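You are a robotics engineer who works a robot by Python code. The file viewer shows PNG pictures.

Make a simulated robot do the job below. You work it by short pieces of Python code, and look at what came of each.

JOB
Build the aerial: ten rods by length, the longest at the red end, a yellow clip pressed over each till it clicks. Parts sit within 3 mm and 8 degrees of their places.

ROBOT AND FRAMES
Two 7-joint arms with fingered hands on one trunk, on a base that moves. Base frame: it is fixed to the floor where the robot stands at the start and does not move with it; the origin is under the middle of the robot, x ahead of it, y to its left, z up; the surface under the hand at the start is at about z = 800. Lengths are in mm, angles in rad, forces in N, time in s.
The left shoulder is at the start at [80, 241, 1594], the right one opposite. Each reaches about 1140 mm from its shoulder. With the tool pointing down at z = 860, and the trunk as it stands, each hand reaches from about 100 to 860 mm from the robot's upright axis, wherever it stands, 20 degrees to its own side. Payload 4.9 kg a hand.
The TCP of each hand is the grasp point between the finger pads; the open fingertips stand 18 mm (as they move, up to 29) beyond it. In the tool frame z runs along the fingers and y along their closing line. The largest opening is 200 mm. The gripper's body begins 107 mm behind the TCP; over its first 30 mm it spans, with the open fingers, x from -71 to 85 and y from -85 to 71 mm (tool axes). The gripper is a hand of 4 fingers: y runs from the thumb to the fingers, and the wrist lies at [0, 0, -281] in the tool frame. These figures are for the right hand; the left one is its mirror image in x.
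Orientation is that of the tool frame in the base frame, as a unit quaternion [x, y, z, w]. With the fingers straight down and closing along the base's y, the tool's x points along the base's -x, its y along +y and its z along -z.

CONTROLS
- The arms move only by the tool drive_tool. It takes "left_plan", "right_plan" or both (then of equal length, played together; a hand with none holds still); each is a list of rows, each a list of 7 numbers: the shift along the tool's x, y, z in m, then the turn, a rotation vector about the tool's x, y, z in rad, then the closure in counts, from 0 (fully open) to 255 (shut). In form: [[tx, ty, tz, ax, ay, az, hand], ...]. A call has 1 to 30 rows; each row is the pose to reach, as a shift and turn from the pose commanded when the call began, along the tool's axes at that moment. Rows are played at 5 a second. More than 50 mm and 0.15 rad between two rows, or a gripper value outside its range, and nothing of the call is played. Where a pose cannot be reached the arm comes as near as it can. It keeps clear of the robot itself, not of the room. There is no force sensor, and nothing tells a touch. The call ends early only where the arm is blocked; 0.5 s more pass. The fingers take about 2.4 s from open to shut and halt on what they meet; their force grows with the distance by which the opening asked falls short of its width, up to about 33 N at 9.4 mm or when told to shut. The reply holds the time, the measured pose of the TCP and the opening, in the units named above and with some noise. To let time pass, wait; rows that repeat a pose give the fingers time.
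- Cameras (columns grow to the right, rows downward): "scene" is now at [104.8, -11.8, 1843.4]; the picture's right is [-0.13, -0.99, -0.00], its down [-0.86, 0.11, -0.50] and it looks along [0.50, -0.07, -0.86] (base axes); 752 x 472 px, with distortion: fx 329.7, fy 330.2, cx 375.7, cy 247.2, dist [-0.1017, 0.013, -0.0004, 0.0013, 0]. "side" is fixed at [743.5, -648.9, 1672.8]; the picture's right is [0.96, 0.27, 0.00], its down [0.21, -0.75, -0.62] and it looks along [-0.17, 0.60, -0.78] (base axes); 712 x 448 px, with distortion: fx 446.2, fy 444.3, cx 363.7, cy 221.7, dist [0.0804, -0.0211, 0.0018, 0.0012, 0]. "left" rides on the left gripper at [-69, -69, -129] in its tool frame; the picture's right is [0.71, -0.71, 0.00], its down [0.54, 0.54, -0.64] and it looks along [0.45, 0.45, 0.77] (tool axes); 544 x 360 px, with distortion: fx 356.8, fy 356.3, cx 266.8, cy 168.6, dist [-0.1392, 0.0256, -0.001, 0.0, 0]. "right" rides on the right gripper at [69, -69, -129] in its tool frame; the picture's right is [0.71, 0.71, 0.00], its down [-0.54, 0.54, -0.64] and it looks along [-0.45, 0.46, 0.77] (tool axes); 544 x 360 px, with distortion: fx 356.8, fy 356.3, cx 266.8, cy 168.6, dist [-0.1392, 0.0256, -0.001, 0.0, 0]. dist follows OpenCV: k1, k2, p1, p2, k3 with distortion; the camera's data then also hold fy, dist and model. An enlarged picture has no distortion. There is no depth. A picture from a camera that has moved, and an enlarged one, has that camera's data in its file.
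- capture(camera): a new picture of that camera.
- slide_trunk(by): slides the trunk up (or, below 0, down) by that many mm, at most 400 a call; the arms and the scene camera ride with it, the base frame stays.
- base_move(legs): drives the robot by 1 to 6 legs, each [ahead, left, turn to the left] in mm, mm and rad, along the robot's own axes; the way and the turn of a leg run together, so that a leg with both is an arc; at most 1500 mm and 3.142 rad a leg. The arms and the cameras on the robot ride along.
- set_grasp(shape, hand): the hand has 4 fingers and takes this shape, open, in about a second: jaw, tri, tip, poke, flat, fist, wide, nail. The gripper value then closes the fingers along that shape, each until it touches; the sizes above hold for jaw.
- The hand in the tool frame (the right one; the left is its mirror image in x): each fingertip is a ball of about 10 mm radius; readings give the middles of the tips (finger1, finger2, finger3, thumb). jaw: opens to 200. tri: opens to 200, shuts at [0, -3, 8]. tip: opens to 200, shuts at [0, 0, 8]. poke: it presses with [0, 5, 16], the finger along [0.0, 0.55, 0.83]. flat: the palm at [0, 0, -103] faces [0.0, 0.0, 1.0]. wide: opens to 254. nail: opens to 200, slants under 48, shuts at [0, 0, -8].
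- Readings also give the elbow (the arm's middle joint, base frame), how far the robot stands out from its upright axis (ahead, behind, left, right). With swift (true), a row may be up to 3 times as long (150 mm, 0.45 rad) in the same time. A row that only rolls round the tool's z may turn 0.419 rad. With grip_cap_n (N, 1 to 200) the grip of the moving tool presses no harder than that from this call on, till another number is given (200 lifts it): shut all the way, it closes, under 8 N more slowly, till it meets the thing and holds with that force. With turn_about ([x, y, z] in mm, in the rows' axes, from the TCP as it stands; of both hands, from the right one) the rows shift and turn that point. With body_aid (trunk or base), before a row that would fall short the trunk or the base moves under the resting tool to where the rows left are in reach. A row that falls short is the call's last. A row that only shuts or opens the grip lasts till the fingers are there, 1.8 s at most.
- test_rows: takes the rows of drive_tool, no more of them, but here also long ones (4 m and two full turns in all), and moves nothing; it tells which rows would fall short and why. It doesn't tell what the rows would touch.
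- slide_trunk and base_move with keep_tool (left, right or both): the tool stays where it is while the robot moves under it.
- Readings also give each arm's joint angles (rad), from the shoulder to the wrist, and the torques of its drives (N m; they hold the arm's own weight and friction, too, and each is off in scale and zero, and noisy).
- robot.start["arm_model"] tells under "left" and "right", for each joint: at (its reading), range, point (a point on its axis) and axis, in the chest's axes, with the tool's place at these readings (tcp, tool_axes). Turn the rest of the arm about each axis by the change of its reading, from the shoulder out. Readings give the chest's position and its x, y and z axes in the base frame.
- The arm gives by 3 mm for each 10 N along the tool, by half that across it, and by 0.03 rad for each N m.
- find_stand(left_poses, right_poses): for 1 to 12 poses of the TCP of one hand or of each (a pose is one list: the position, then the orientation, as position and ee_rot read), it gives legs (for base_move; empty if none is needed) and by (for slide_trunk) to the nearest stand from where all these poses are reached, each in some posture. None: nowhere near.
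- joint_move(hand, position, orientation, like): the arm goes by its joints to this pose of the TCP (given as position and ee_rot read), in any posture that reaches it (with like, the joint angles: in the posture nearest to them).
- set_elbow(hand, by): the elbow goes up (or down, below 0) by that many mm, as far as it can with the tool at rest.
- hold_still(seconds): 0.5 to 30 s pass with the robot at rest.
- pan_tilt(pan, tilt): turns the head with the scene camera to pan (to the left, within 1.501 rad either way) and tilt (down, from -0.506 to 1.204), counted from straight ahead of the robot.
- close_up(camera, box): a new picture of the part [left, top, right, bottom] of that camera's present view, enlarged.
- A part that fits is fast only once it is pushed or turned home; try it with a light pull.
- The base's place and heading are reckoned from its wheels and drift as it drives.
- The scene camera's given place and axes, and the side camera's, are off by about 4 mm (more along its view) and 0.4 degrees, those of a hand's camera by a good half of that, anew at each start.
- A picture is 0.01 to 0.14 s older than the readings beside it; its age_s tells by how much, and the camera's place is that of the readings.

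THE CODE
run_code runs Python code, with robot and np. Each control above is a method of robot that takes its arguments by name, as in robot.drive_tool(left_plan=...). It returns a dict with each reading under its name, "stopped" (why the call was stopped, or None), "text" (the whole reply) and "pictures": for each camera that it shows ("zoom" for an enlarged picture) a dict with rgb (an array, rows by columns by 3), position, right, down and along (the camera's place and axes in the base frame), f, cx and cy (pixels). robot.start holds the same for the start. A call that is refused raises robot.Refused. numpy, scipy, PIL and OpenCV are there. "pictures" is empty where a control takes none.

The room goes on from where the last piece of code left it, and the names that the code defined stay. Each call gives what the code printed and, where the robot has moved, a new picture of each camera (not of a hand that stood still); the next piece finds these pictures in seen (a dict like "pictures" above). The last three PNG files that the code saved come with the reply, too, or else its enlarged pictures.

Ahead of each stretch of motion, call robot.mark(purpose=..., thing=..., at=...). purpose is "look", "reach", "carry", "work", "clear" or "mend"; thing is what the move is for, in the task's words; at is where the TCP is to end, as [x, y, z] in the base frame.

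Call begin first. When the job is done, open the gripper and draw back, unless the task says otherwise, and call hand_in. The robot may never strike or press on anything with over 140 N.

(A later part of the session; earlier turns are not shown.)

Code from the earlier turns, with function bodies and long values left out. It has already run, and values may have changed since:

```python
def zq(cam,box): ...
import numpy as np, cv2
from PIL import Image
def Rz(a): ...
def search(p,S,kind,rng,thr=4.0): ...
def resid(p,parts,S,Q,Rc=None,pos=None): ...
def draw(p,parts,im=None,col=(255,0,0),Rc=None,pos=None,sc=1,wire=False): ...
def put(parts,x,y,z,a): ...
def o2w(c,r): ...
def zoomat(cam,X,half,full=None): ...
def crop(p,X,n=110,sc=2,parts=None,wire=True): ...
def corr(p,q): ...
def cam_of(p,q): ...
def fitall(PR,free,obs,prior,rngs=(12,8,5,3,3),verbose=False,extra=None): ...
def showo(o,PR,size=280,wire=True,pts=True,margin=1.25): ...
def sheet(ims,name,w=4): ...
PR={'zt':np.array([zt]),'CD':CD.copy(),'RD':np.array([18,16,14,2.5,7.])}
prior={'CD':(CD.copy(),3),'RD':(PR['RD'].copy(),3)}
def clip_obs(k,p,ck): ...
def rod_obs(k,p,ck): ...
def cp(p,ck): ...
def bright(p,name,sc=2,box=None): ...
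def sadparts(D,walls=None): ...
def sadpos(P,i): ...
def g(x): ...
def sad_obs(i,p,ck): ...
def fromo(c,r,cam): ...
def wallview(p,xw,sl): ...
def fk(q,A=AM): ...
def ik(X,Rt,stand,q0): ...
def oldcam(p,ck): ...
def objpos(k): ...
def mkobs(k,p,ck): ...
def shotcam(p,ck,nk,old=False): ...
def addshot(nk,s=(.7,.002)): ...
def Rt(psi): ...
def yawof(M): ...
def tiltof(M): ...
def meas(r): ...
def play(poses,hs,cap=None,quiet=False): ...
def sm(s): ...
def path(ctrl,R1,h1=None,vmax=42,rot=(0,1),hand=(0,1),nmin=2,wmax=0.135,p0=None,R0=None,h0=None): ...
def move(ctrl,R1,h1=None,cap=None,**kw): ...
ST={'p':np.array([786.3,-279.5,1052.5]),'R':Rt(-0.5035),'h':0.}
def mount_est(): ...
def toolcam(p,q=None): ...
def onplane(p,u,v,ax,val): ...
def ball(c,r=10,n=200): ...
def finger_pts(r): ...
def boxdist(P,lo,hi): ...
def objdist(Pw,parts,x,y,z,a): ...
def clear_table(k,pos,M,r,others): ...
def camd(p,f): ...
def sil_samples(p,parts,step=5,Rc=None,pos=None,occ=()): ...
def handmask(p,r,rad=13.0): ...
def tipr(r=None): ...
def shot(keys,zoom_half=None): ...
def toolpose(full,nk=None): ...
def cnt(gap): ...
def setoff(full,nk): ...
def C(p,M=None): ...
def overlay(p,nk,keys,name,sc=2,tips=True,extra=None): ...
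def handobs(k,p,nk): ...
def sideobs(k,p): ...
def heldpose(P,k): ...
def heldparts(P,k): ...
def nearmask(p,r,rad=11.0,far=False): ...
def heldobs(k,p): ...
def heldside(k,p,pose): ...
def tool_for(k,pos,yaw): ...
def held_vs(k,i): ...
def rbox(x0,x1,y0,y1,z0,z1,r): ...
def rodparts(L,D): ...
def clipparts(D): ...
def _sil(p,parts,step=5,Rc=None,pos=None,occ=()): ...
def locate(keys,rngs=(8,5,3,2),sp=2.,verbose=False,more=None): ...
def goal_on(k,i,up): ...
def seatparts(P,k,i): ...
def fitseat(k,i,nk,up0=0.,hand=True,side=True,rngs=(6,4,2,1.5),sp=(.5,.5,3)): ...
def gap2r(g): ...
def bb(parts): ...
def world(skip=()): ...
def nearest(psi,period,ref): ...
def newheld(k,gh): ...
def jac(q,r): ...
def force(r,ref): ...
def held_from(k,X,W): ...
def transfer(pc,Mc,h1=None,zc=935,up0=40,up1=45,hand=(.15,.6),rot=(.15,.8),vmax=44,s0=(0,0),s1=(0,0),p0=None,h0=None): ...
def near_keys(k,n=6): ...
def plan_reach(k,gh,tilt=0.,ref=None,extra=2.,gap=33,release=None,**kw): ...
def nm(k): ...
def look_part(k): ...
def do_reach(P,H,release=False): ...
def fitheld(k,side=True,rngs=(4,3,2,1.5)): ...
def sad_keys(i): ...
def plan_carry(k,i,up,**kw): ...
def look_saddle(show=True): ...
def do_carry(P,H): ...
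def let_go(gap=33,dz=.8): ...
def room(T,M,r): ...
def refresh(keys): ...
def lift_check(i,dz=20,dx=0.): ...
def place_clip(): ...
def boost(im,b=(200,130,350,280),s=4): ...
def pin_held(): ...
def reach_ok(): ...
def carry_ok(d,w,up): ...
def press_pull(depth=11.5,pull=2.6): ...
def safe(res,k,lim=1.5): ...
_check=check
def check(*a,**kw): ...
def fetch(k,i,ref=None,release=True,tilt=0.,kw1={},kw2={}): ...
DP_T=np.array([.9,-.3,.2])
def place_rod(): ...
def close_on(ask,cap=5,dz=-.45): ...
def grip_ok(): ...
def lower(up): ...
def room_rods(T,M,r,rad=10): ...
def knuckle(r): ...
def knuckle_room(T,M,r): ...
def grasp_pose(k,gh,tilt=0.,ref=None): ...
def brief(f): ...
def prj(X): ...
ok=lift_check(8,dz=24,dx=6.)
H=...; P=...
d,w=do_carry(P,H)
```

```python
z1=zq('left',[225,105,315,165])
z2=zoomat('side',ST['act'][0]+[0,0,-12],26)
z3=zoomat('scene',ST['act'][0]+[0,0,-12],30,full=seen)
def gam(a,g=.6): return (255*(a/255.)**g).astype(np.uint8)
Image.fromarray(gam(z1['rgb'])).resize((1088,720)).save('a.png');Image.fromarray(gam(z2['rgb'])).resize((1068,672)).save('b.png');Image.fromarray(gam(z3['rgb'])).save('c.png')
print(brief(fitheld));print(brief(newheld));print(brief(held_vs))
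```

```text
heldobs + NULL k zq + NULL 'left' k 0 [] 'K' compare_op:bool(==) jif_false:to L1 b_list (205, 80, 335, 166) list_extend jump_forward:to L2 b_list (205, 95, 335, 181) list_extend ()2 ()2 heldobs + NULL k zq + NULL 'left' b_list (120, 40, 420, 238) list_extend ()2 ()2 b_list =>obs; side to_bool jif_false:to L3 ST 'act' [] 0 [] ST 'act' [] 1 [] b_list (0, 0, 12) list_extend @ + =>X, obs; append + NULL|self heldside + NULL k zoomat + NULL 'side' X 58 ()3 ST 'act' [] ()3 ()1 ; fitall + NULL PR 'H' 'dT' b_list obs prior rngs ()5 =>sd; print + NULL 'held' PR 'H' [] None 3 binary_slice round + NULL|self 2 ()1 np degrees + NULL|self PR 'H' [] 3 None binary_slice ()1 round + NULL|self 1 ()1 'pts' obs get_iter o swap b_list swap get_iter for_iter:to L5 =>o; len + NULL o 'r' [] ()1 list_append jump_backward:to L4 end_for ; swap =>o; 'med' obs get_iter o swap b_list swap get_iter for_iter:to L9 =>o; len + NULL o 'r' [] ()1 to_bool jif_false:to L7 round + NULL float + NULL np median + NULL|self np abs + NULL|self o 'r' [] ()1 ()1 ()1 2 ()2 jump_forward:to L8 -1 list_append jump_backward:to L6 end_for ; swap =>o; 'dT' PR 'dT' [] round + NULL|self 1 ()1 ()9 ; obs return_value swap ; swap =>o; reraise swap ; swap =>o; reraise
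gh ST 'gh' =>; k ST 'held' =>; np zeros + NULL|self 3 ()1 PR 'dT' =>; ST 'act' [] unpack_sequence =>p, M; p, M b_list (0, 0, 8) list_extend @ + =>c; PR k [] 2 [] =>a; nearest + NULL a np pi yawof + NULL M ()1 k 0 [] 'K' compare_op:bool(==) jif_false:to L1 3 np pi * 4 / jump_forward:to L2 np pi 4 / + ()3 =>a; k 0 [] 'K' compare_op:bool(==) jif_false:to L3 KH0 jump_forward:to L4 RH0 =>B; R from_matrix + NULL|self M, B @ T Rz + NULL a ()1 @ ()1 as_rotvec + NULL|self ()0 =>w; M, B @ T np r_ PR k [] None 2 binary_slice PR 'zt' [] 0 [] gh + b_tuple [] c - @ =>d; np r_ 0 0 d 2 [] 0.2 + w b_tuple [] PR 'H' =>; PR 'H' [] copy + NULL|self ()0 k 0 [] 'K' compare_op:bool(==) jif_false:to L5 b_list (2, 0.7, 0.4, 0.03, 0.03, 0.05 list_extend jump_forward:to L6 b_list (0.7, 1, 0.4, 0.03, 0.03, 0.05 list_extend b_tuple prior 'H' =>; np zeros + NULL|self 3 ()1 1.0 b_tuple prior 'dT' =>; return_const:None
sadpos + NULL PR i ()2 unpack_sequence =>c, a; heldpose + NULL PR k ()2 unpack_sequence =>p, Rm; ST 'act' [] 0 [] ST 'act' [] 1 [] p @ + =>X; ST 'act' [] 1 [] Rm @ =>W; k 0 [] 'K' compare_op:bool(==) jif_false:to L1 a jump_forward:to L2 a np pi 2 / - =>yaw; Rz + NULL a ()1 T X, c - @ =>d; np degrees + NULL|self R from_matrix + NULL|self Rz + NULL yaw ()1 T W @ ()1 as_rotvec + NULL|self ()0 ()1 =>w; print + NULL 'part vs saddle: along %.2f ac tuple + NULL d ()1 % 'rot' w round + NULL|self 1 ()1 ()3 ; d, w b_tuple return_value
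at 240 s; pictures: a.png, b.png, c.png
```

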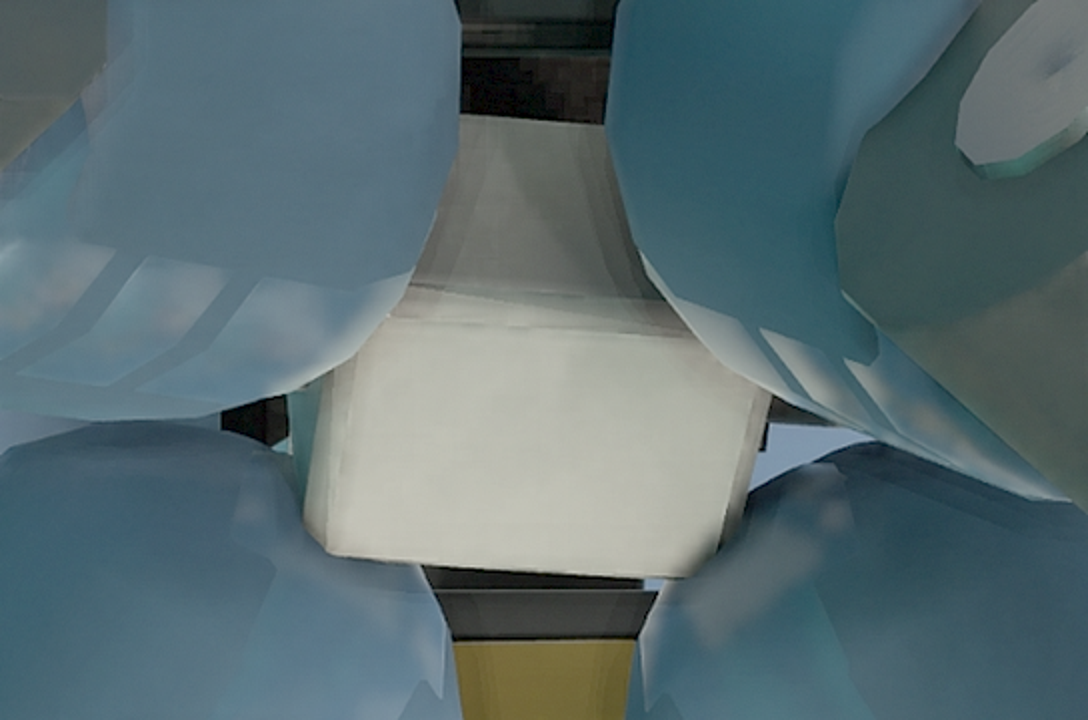

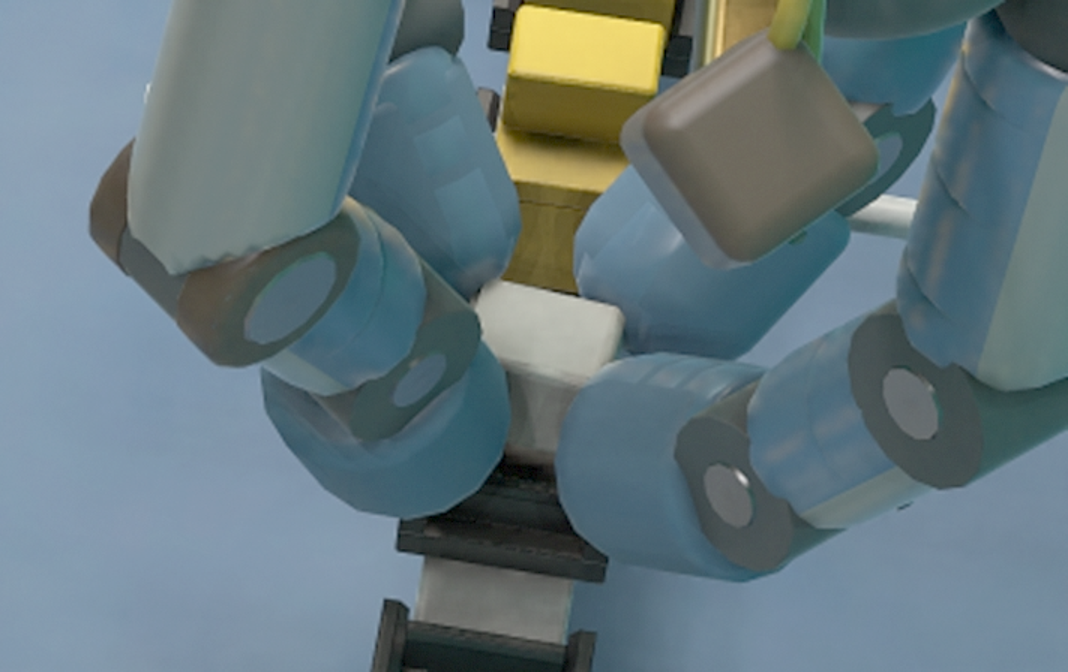

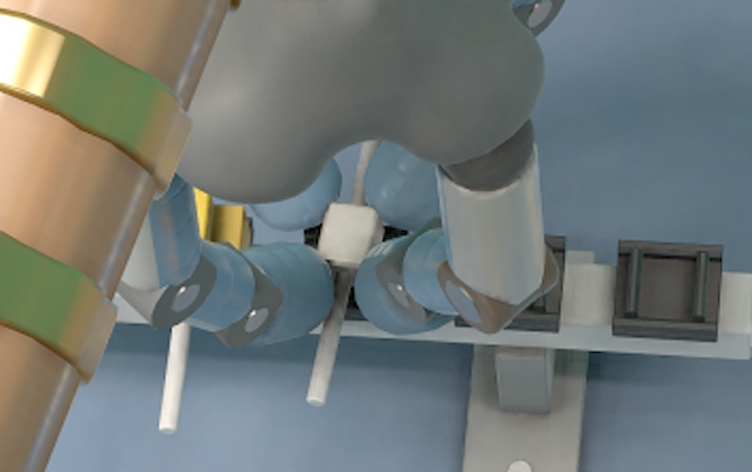

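```python
def backz(p,uv,zz):
    d=np.array(p['right'])*(uv[0]-p['cx'])/p['f']+np.array(p['down'])*(uv[1]-p['cy'])/p['f']+np.array(p['along'])
    o=np.array(p['position']);return o+d*(zz-o[2])/d[2]
g=z3['rgb'].astype(float).mean(2)
def centre(row,c0,c1):
    v=g[row,c0:c1];th=(v.max()+np.median(v))/2;w=np.clip(v-th,0,None);return c0+(w*np.arange(len(v))).sum()/w.sum()
ptsB=[(centre(r_,int(368-(r_-145)*.2-22),int(368-(r_-145)*.2+22)),r_) for r_ in (150,160,350,360,370,380,390,395)]
ptsG=[(centre(r_,int(182-(r_-325)*.133-22),int(182-(r_-325)*.133+22)),r_) for r_ in (335,345,360,380,400,420)]
for pts,zz in ((ptsB,867.4+6.5+8.9),(ptsG,873.9)):
    X=np.array([backz(z3,q,zz) for q in pts]);print(X.round(1)[:,:2].tolist());print(np.degrees(np.arctan(np.polyfit(X[:,0],X[:,1],1)[0])))
print(np.degrees(PR['boom'][3])-90)
```

```text
[[716.1, 75.2], [713.1, 75.1], [657.6, 76.2], [654.8, 76.2], [651.9, 76.5], [649.1, 76.7], [646.2, 76.8], [644.8, 76.9]]
-1.3158907103668707
[[661.2, 116.8], [658.3, 116.7], [654.1, 116.2], [648.4, 115.8], [642.7, 115.5], [637.1, 115.3]]
3.7287298442019425
3.436477961713223
at 240 s; pictures: none, as the robot has not moved
```

```python
PR['H'][5]=np.radians(-8.2);pin_held();prior['H']=(PR['H'].copy(),[.4,.5,.3,.02,.02,.015])
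d,w=look_saddle()
```

```text
n107c_left [-0.64 -1.6  -0.67] [('S8', 12, 0.22), ('S9', 98, 0.04)]
cmd-actual [ 0.68  0.61 -1.87] [-0.004  0.001  0.001]
held [ 0.13  0.52 -0.76] [-0.1 -4.3 -8.1] pts [36, 34, 21] med [0.15, 0.13, 0.14] dT [-0.   0.1  0.1]
part vs saddle: along -0.10 across -0.13 up 8.93 rot [-0.1  0.  -4.8]
at 240 s; pictures: a.png
```

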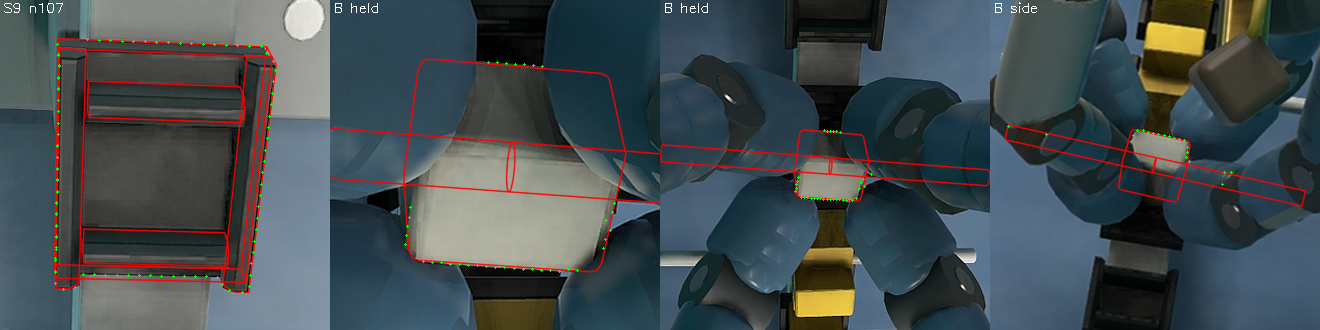

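```python
pin_held()
up=float(np.clip(2.0+PR['H'][2],1.0,2.2));print(up)
G=goal_on('B',8,up)
res=_check([G]*2,[ST['h']]*2,held='B',dp=np.zeros(3),r0=18.8)
res=_check([G]*2,[cnt(33)]*2,dp=np.zeros(3),skip=('B',))
```

```text
1.2356505933130562
rows 2 clearance {'boom': (-0.6, 1), 'K10': (0.4, 2), 'held:boom': (0.0, 1)}
rows 2 clearance {'boom': (-0.4, 1), 'K10': (-0.1, 1), 'G': (4.8, 2)}
at 240 s; pictures: none, as the robot has not moved
```

```python
for up in (2.0,2.4):
  G=goal_on('B',8,up);print('up',up,G[0].round(1))
  res=_check([G]*2,[ST['h']]*2,held='B',dp=np.zeros(3),r0=18.8)
  for gap in (26,28,30,33):
    print(gap,end=' ');res=_check([(G[0]+[0,0,.8],G[1])]*2+[(G[0]+[0,0,z],G[1]) for z in (5,10,15,20,25,30)],[cnt(gap)]*8,dp=np.zeros(3),skip=('B',))
print(brief(_check))
```

```text
up 2.0 [691.1  68.4 889.5]
rows 2 clearance {'boom': (0.2, 2), 'K10': (0.5, 2), 'held:boom': (0.0, 1)}
26 rows 8 clearance {'boom': (0.9, 2), 'K10': (0.3, 2)}
28 rows 8 clearance {'boom': (0.8, 1), 'K10': (0.2, 3)}
30 rows 8 clearance {'boom': (0.9, 2), 'K10': (0.0, 1), 'G': (5.7, 2)}
33 rows 8 clearance {'boom': (1.1, 1), 'K10': (-0.1, 1), 'G': (5.1, 2)}
up 2.4 [691.1  68.4 889.9]
rows 2 clearance {'boom': (0.6, 2), 'K10': (0.6, 2), 'held:boom': (0.0, 1)}
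26 rows 8 clearance {'boom': (1.3, 2), 'K10': (0.3, 1)}
28 rows 8 clearance {'boom': (1.2, 1), 'K10': (0.2, 2)}
30 rows 8 clearance {'boom': (1.3, 2), 'K10': (0.0, 1), 'G': (5.8, 2)}
33 rows 8 clearance {'boom': (1.5, 2), 'K10': (-0.1, 1), 'G': (5.2, 2)}
world + NULL tuple + NULL skip ()1 held to_bool jif_false:to L1 held b_tuple jump_forward:to L2 () + ()1 =>W; b_map =>res; dp jif_not_none:to L3 ST 'dp' [] jump_forward:to L4 dp =>dp; ST 'p' [] ST 'R' [] b_tuple b_list list + NULL P ()1 + =>pts; ST 'h' [] b_list list + NULL H ()1 + =>hs; held to_bool jif_false:to L17 heldpose + NULL PR held ()2 unpack_sequence =>hp, hR; held 0 [] 'K' compare_op:bool(==) jif_false:to L9 np array + NULL|self (-14, 14) get_iter x y swap b_list swap get_iter for_iter:to L8 =>x; (-9, 0, 9) get_iter get_iter for_iter:to L7 =>y, x; y 0 b_list list_append jump_backward:to L6 end_for ; jump_backward:to L5 end_for ; swap =>y; =>x; ()1 =>Q; jump_forward:to L16 np array + NULL|self np linspace + NULL|self -1 1 25 ()3 PR held [] 3 [] * 2 / get_iter x swap b_list swap get_iter for_iter:to L11 =>x, x; 0 4 b_list list_append jump_backward:to L10 end_for ; swap =>x; (-9, 9) get_iter x y swap b_list swap get_iter for_iter:to L15 =>x; (-7, 7) get_iter get_iter for_iter:to L14 =>y, x; y 0 b_list list_append jump_backward:to L13 end_for ; jump_backward:to L12 end_for ; swap =>y; =>x; + ()1 =>Q; Q, hR T @ hp + =>Q; range + NULL len + NULL pts ()1 1 - ()1 get_iter extended_arg for_iter:to L41 =>j; R from_matrix + NULL|self pts j 1 + [] 1 [] pts j [] 1 [] T @ ()1 as_rotvec + NULL|self ()0 =>w; np linspace + NULL|self 0 1 7 ()3 1 None binary_slice get_iter extended_arg for_iter:to L40 =>t; pts j [] 0 [] 1 t - * pts j 1 + [] 0 [] t * + dp - =>p; R from_rotvec + NULL|self w t * ()1 as_matrix + NULL|self ()0 pts j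 [] 1 [] @ =>M; r0 copy to_bool jif_true:to L20 ; gap2r + NULL 200 1 hs j [] 1 t - * hs j 1 + [] t * + 255 / - * ()1 =>r; finger_pts + NULL r ()1 M T @ p + =>F; '' F 10 b_tuple b_list held to_bool jif_false:to L21 'held:' Q M T @ p + 0 b_tuple b_list jump_forward:to L22 b_list + =>sets; sets get_iter extended_arg for_iter:to L31 unpack_sequence =>tag; =>X; =>rad; W get_iter for_iter:to L28 unpack_sequence =>k; =>B; =>c; =>a; k 'boom' compare_op:bool(!=) jif_false:to L25 np linalg norm + NULL|self c None 2 binary_slice p None 2 binary_slice - ()1 230 compare_op:bool(>) jif_false:to L25 jump_backward:to L24 X c - Rz + NULL a ()1 @ =>L; min + NULL L b_tuple <code object <genexpr> at 0x7f make_function set_function_attribute:closure B get_iter ()0 ()1 rad - =>d; d lim compare_op:bool(<) jif_true:to L26 jump_backward:to L24 d res get + NULL|self tag k + (99,) ()2 0 [] compare_op:bool(<) jif_true:to L27 jump_backward:to L24 round + NULL float + NULL d ()1 1 ()2 j 1 + b_tuple res tag k + =>; jump_backward:to L24 end_for ; 928 0.06 X None None b_slice 1 b_tuple [] * - X None None b_slice 0 b_tuple [] - min + NULL|self ()0 rad - =>d; d 25 compare_op:bool(<) jif_true:to L29 jump_backward:to L23 d res get + NULL|self tag 'wall' + (99,) ()2 0 [] compare_op:bool(<) jif_true:to L30 extended_arg jump_backward:to L23 round + NULL float + NULL d ()1 1 ()2 j 1 + b_tuple res tag 'wall' + =>; extended_arg jump_backward:to L23 end_for ; np array + NULL|self np arange + NULL|self 24 ()1 np pi * 12 / get_iter u z swap b_list swap get_iter for_iter:to L35 =>u; (-103, -165) get_iter get_iter for_iter:to L34 =>z; 70 np cos + NULL|self u ()1 * 70 np sin + NULL|self u ()1 * z b_list list_append jump_backward:to L33 end_for ; jump_backward:to L32 end_for ; swap =>z; =>u; ()1 0 b_tuple np array + NULL|self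 b_list (-69, -69, -135) list_extend b_list ()1 22 b_tuple np array + NULL|self b_list (0, 0, -281) list_extend b_list ()1 48 b_tuple b_tuple get_iter for_iter:to L39 unpack_sequence =>X; =>rad; X M T @ p + =>X; 928 0.06 X None None b_slice 1 b_tuple [] * - X None None b_slice 0 b_tuple [] - min + NULL|self ()0 rad - =>d; d 25 compare_op:bool(<) jif_true:to L37 jump_backward:to L36 d res get + NULL|self 'body wall' (99,) ()2 0 [] compare_op:bool(<) jif_true:to L38 jump_backward:to L36 round + NULL float + NULL d ()1 1 ()2 j 1 + b_tuple res 'body wall' =>; jump_backward:to L36 end_for ; extended_arg jump_backward:to L19 end_for ; extended_arg jump_backward:to L18 end_for ; print + NULL 'rows' len + NULL P ()1 'clearance' res ()4 ; res return_value swap ; swap =>y; =>x; reraise swap ; swap =>x; reraise swap ; swap =>y; =>x; reraise swap ; swap =>z; =>u; reraise
at 240 s; pictures: none, as the robot has not moved
```

```python
d,w=lower(2.1)
if abs(d[0])<.8 and abs(d[1])<.9 and d[2]<3.9 and abs(w[2])<2.5:
    s=let_go(gap=28);good=abs(s[2])<.6 and np.abs(np.degrees(s[3:])).max()<3 and np.abs(s[:2]).max()<.8
    print('SEATED' if good else 'SEAT DOUBTFUL')
else: print('NOT RELEASED')
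```

```text
t 240.7 rows 3 cmd [691.8  68.9 887.7] err [-0.3  2.2  0.9] [ 0.008  0.003 -0.002] gap 19.4 stopped None
n108c_left [-0.6  -0.64 -1.57] [('S8', 8, 0.16), ('S9', 78, 0.13)]
cmd-actual [ 0.05  0.08 -2.35] [-0.007 -0.001  0.003]
held [ 0.12  0.56 -0.75] [-0.2 -4.3 -7.6] pts [35, 34, 24] med [0.14, 0.12, 0.08] dT [-0.1 -0.  -0. ]
part vs saddle: along 0.50 across -0.62 up 2.60 rot [0.1 0.1 0.4]
t 241.8 rows 2 cmd [691.8  68.9 888.5] err [-0.7  2.1  0.5] [ 0.004  0.004 -0.002] gap 29.1 stopped None
n109c_left [-0.73 -0.47 -2.04] [('S8', 10, 0.3), ('S9', 77, 0.16)]
cmd-actual [ 0.35  0.33 -2.33] [-0.006 -0.002  0.004]
seat B 8 [ 0.16 -0.04 -0.06] [-0.4 -0.2  0.9] sd [0.45 0.31 0.72]
SEATED
at 242 s; pictures: scene, left, side, a.png, b.png
```

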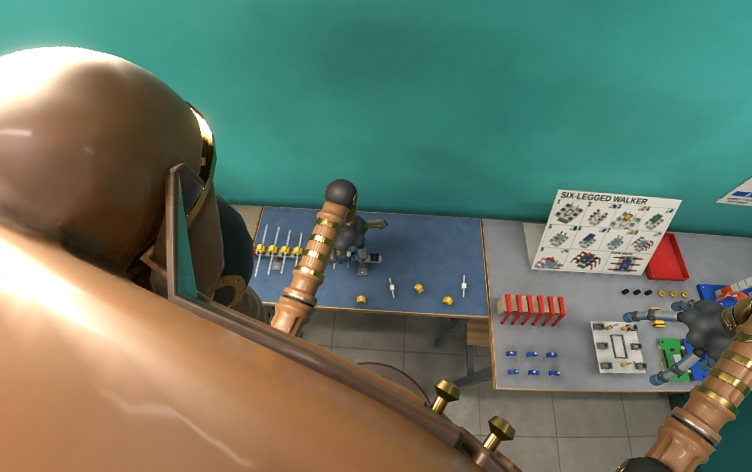

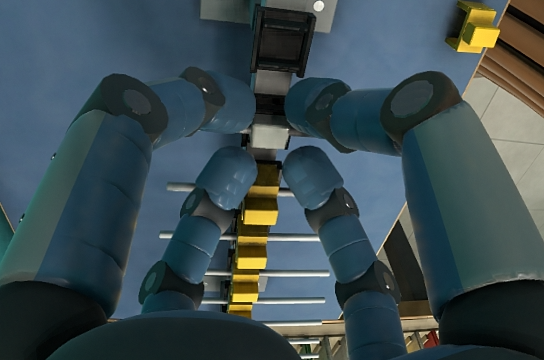

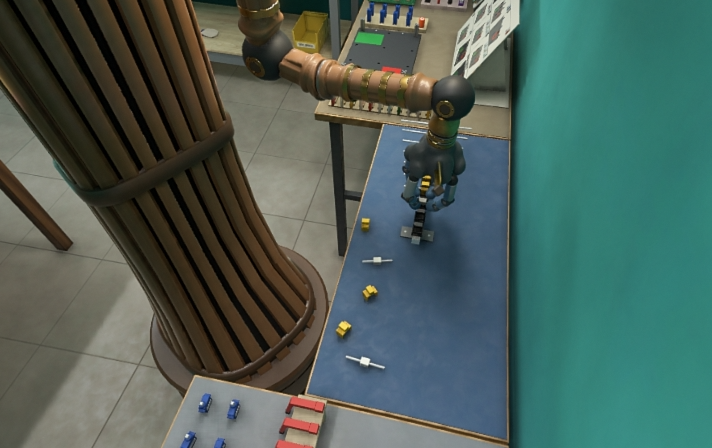

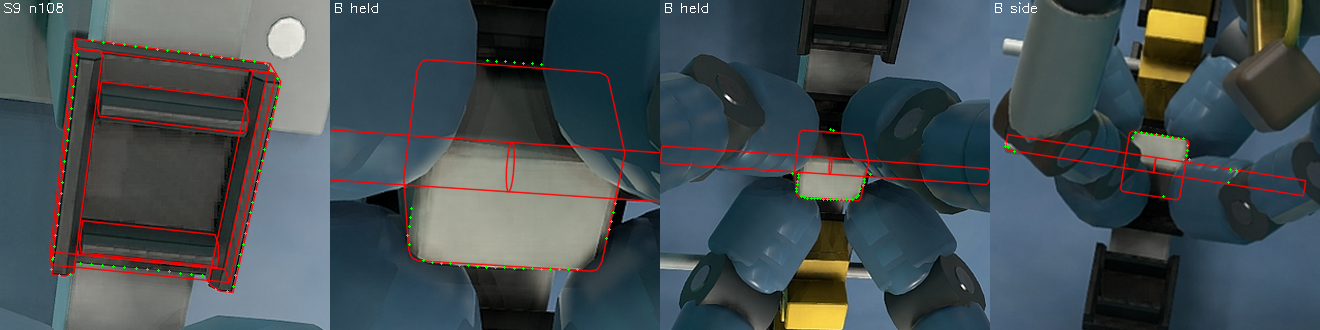

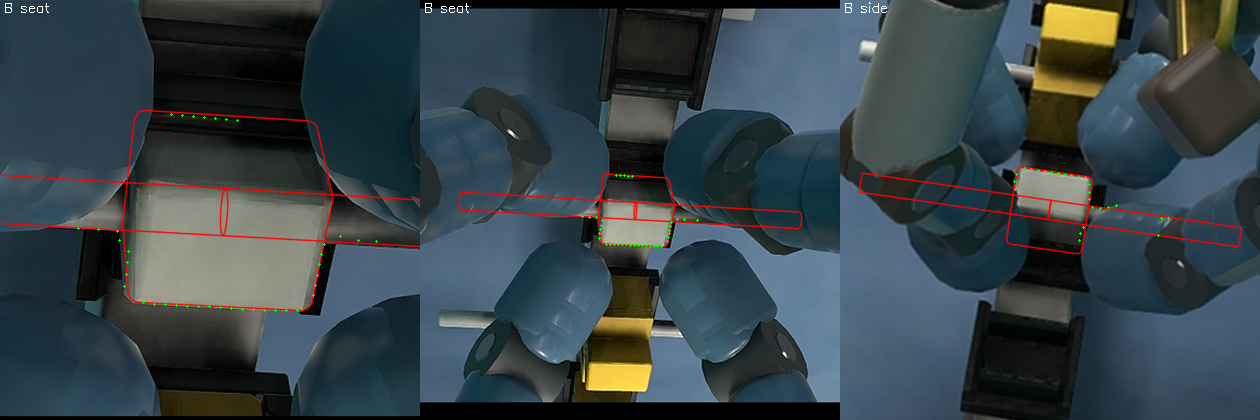

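```python
refresh(['K5','J','E','K9','K6'])
P,H=transfer(*[(lambda G:(G[0]+DP_T+[0,0,2],G[1]))(grasp_pose('K5',25.2,0,np.radians(-40)))][0],cnt(32),zc=935,rot=(.15,.88))
res=_check(P,H,dp=np.array([.6,.6,-.6]))
for p,m in P: print(p.round(1),np.degrees(np.arctan2(-m[1,0],-m[0,0])).round(0), round(float(np.degrees(np.arccos(-m[2,2]))),1))
print(brief(safe))
```

```text
K5 [-0.07 -0.09] 0.3 101 102 0.09 | J [-0.06  0.05] -0.0 124 125 0.05 | E [0.01 0.  ] 0.1 113 113 0.08 | K9 [ 0.05 -0.01] 0.1 83 83 0.13 | K6 [-0.04 -0.07] 0.1 85 85 0.1 | 
rows 9 clearance {'boom': (2.0, 1), 'K10': (0.3, 1), 'B': (1.5, 1), 'K5': (4.3, 9)}
[691.7  68.9 903.1] -34.0 4.4
[690.   68.1 929.5] -34.0 4.1
[662.8  55.8 940.9] -34.0 3.5
[626.3  39.4 940.1] -35.0 2.7
[588.3  22.4 940.4] -35.0 1.9
[567.4  13.  912.7] -36.0 1.1
[565.9  12.3 877.8] -36.0 0.4
[565.8  12.2 851.3] -36.0 0.0
[565.8  12.2 836.7] -36.0 0.0
res items + NULL|self ()0 get_iter a b swap b_map swap get_iter for_iter:to L4 unpack_sequence =>a, b; b 1 [] 3 compare_op:bool(>) jif_true:to L2 jump_backward:to L1 b 0 [] lim compare_op:bool(<) jif_true:to L3 jump_backward:to L1 a, b map_add jump_backward:to L1 end_for ; =>bad; =>a; =>b; bad to_bool jif_false:to L5 RuntimeError + NULL 'tight: %s' bad % ()1 raise_varargs return_const:None swap ; swap =>b; =>a; reraise
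at 242 s; pictures: 1065_zoom.png, 1066_zoom.png, 1067_zoom.png
```

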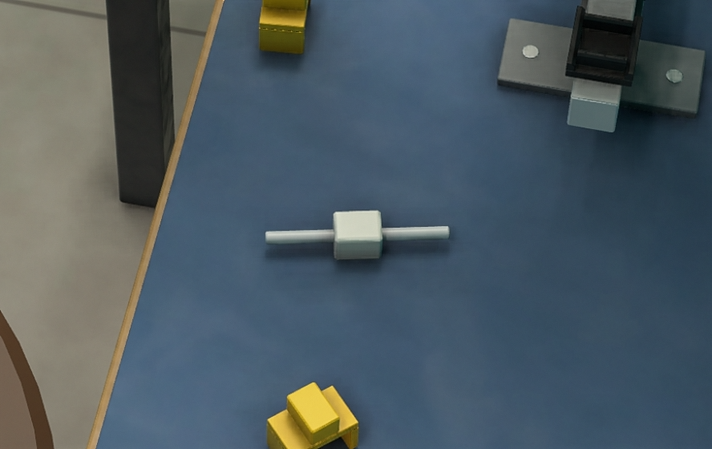

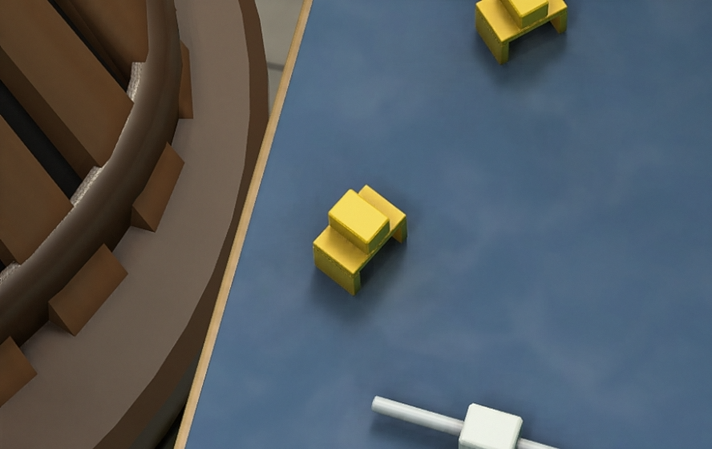

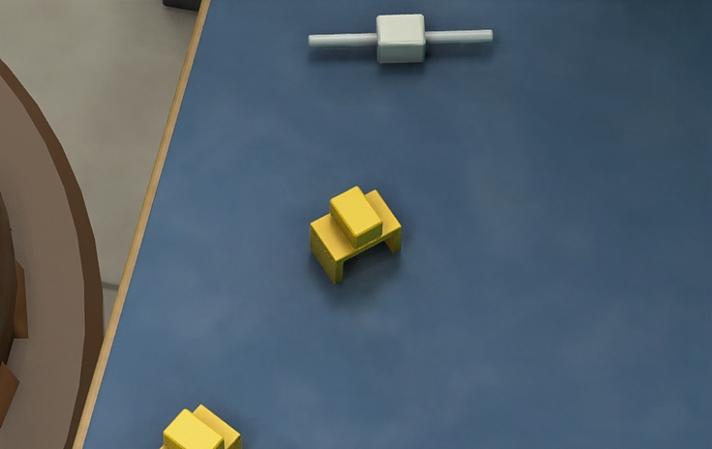

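```python
good=fetch('K5',8,ref=np.radians(-40),release=False,kw1=dict(s0=(0,-1.0)));print(good)
```

```text
rows 9 clearance {'boom': (2.0, 1), 'K10': (0.3, 1), 'B': (1.5, 1), 'K5': (4.3, 9)}
t 244.0 rows 9 cmd [565.8  12.2 836.7] err [-1.   1.5  1.1] [0.004 0.005 0.003] gap 33.2 stopped None
n110c_left [-0.77  0.15  0.19] [('K5', 38, 0.04), ('K5', 50, 0.05)]
cmd-actual [ 1.36 -0.63 -1.17] [-0.003 -0.004 -0.002]
part moved [-0.003 -0.002 -0.   ]
to goal [ 0.46 -0.33 -3.37] [-0.2 -0.2 -0.1]
reach ok
t 245.3 rows 3 cmd [566.3  11.4 832.9] err [-0.3  0.1  1.3] [0.004 0.007 0.005] gap 20.9 stopped None
[[-17.9, -0.1, 7.0], [-0.4, 19.1, 6.9], [19.1, -0.1, 6.7], [-0.3, -17.9, 6.8]] r 18.5
n111c_left [0. 0. 0.] []
cmd-actual [ 0.93 -0.41  0.82] [-0.004 -0.005 -0.004]
held [-0.07 -0.56  2.48] [-1.1 -0.2 -0.7] pts [63, 91] med [0.17, 0.15] dT [0. 0. 0.]
GRIP DOUBTFUL
False
at 245 s; pictures: scene, left, side, c.png
```

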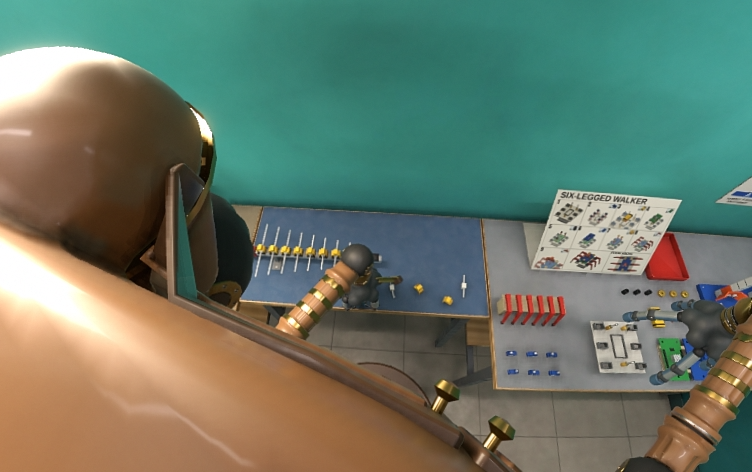

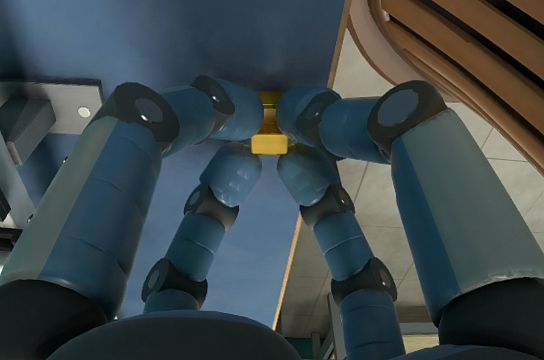

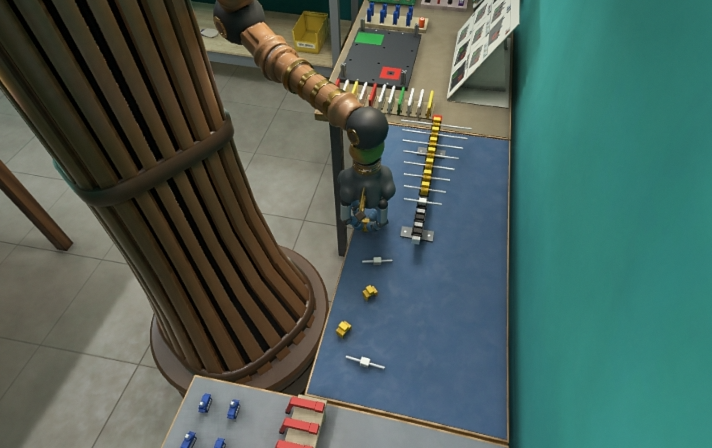

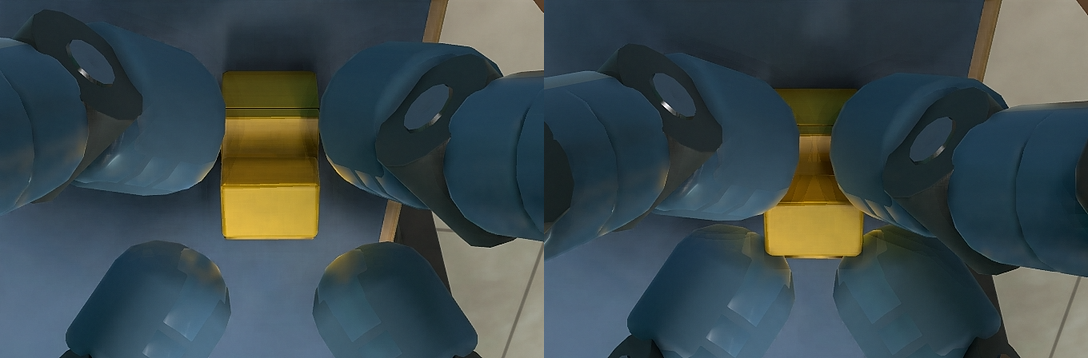

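```python
print(prior['H'])
h0=PR['H'].copy()
for z0 in (0.3,2.5):
    PR['H']=h0.copy();PR['H'][2]=z0;prior['H']=(PR['H'].copy(),[1,.7,3,.03,.05,.05])
    oh=fitheld('K5',rngs=(7,4,2,1.5))
sheet([showo(o,PR,440,margin=m) for o,m in zip(oh,(1.5,2.5,2.5))],'a.png',3)
print(ST['r']['left_position'] if 'left_position' in ST['r'] else [k for k in ST['r']],ST['act'][0],ST['p'],ST['G'][0])
```

```text
(array([ 0.   ,  0.   ,  2.641, -0.002,  0.001, -0.002]), [1.0, 0.7, 0.4, 0.03, 0.05, 0.05])
held [ 0.63 -0.57  1.33] [-1.6 -0.2 -1. ] pts [73, 91, 45] med [0.09, 0.11, 0.26] dT [-0.2  0.6  0.5]
held [ 0.49 -0.58  1.57] [-1.5 -0.2 -0.9] pts [70, 91, 45] med [0.09, 0.13, 0.27] dT [-0.1  0.6  0.5]
[566.0, 11.5, 834.2] [565.402  11.82  832.047] [566.327  11.414 832.871] [564.889  12.535 834.49 ]
at 245 s; pictures: a.png
```

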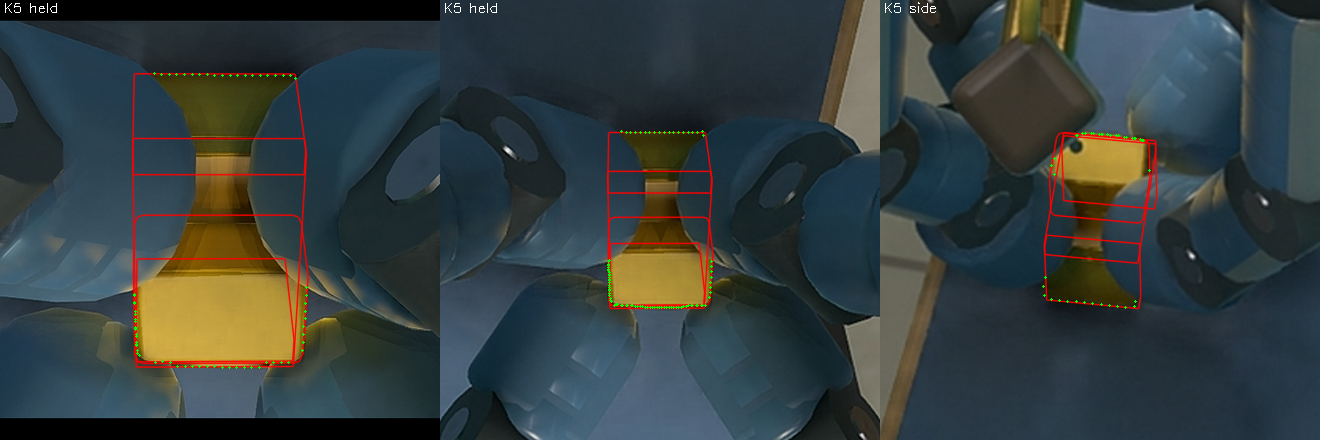

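```python
PR['H'][[0,2]]=[.55,1.3];pin_held();prior['H'][1][5]=.06;prior['H'][1][2]=.6;prior['dT']=(np.zeros(3),1.0)
P,H=plan_carry('K5',8,9.,rot=(.15,.85),zc=945,up1=38);d,w=do_carry(P,H);good=carry_ok(d,w,9.);pin_held();print(PR['H'])
```

```text
rows 9 clearance {'held:boom': (5.6, 9)}
t 247.6 rows 9 cmd [690.9  68.7 907.3] err [-1.5  2.2  1.2] [ 0.007 -0.001  0.003] gap 20.9 stopped None
r 18.5
n112c_left [-1.14  0.29  0.16] [('S8', 27, 0.07), ('S9', 102, 0.06)]
cmd-actual [ 1.02 -0.57 -0.93] [-0.008  0.003 -0.002]
held [ 0.66 -0.58  1.17] [-1.4  0.1 -1.4] pts [73, 89, 49] med [0.11, 0.09, 0.13] dT [-0.1 -0.1 -0.1]
part vs saddle: along 1.23 across 0.10 up 8.81 rot [-0.1 -0.2 -0.4]
carry ok
[ 0.662 -0.577  1.172 -0.025  0.002 -0.024]
at 248 s; pictures: scene, left, side, a.png
```

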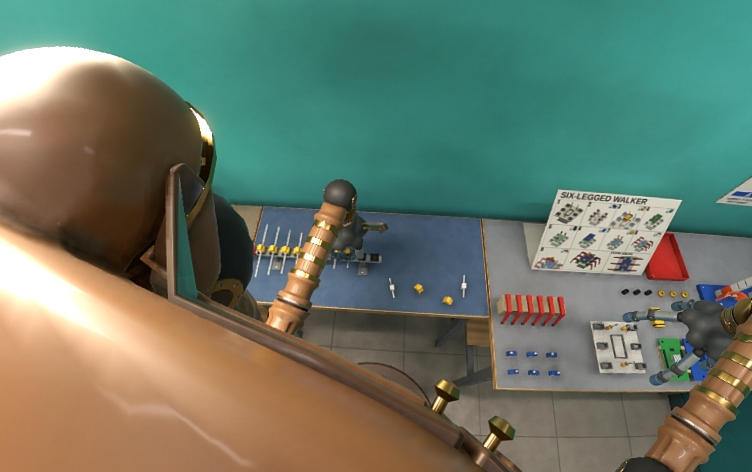

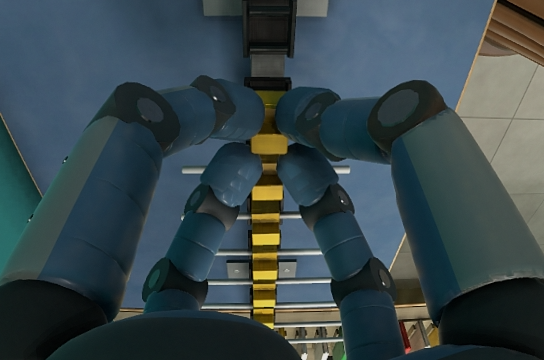

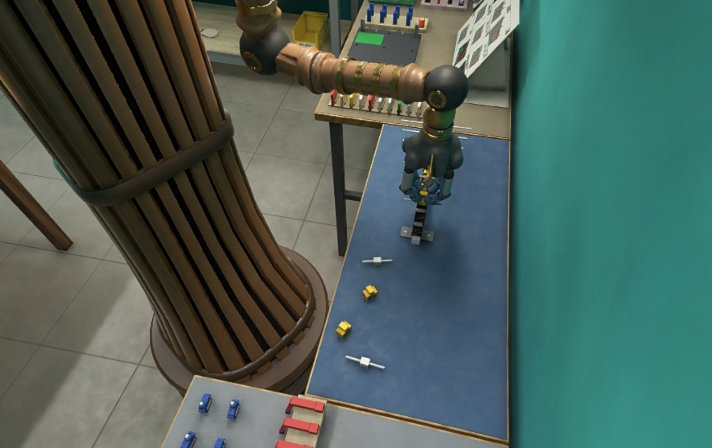

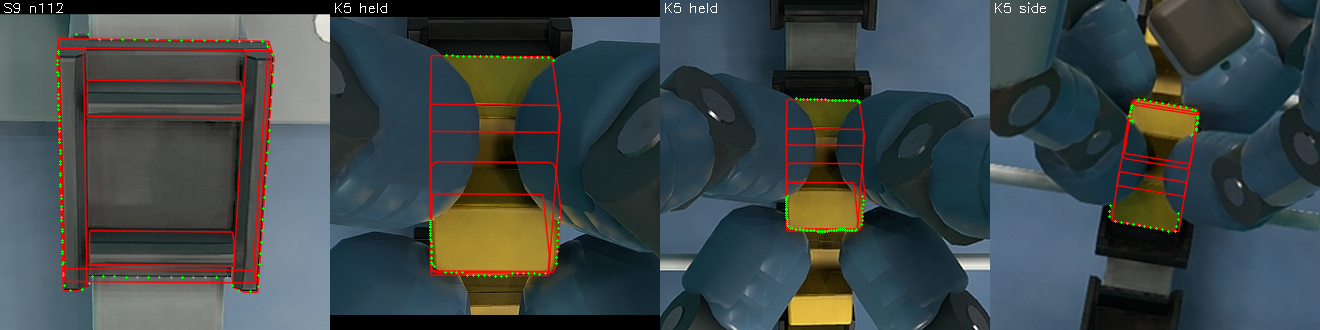

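```python
ok=place_clip();print(ok)
```

```text
t 248.7 rows 3 cmd [690.9  67.8 899.1] err [-0.5  1.8  1.5] [ 0.002 -0.004  0.005] gap 21.4 stopped None
n113c_left [-0.43 -0.87 -0.54] [('S8', 23, 0.04), ('S9', 97, 0.04)]
cmd-actual [ 0.17 -0.1  -1.6 ] [-0.003  0.005 -0.004]
held [ 0.81 -0.63  1.14] [-1.4  0.3 -1.6] pts [74, 88, 46] med [0.11, 0.1, 0.14] dT [-0.1 -0.1 -0. ]
part vs saddle: along -0.32 across -0.75 up 1.23 rot [-0.1  0.5 -0.1]
t 249.6 rows 4 cmd [690.5  68.  887.1] err [ 1.   1.7 11.8] [ 0.004 -0.009  0.007] gap 22.9 stopped None
n114c_left [ 0.61  0.51 -1.16] [('S8', 23, 0.09), ('S9', 98, 0.05)]
cmd-actual [ -0.48   0.28 -11.38] [-0.005  0.012 -0.005]
seat K5 8 [-0.03 -0.08 -0.54] [ 0.4  0.7 -0.1] sd [0.28 0.33 0.75]
t 250.7 rows 3 cmd [690.5  68.  901.2] err [-0.9  1.  -0.6] [ 0.005 -0.003  0.005] gap 21.3 stopped None
n115c_left [-0.72  0.41  0.02] [('S8', 24, 0.1), ('S9', 98, 0.04)]
cmd-actual [0.5  0.22 0.29] [-0.003  0.005 -0.004]
seat K5 8 [-0.03  0.06 -0.43] [-0.2  0.6  0.4] sd [0.28 0.31 0.75]
PRESS F [ -1.1  -3.7 -24.1] seat -0.54 tool 31.0 | PULL F [-1.3 -0.6  5.2] seat -0.43 tool 33.5 lag 1.22
CLICKED
True
at 251 s; pictures: scene, left, side, a.png, b.png
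```

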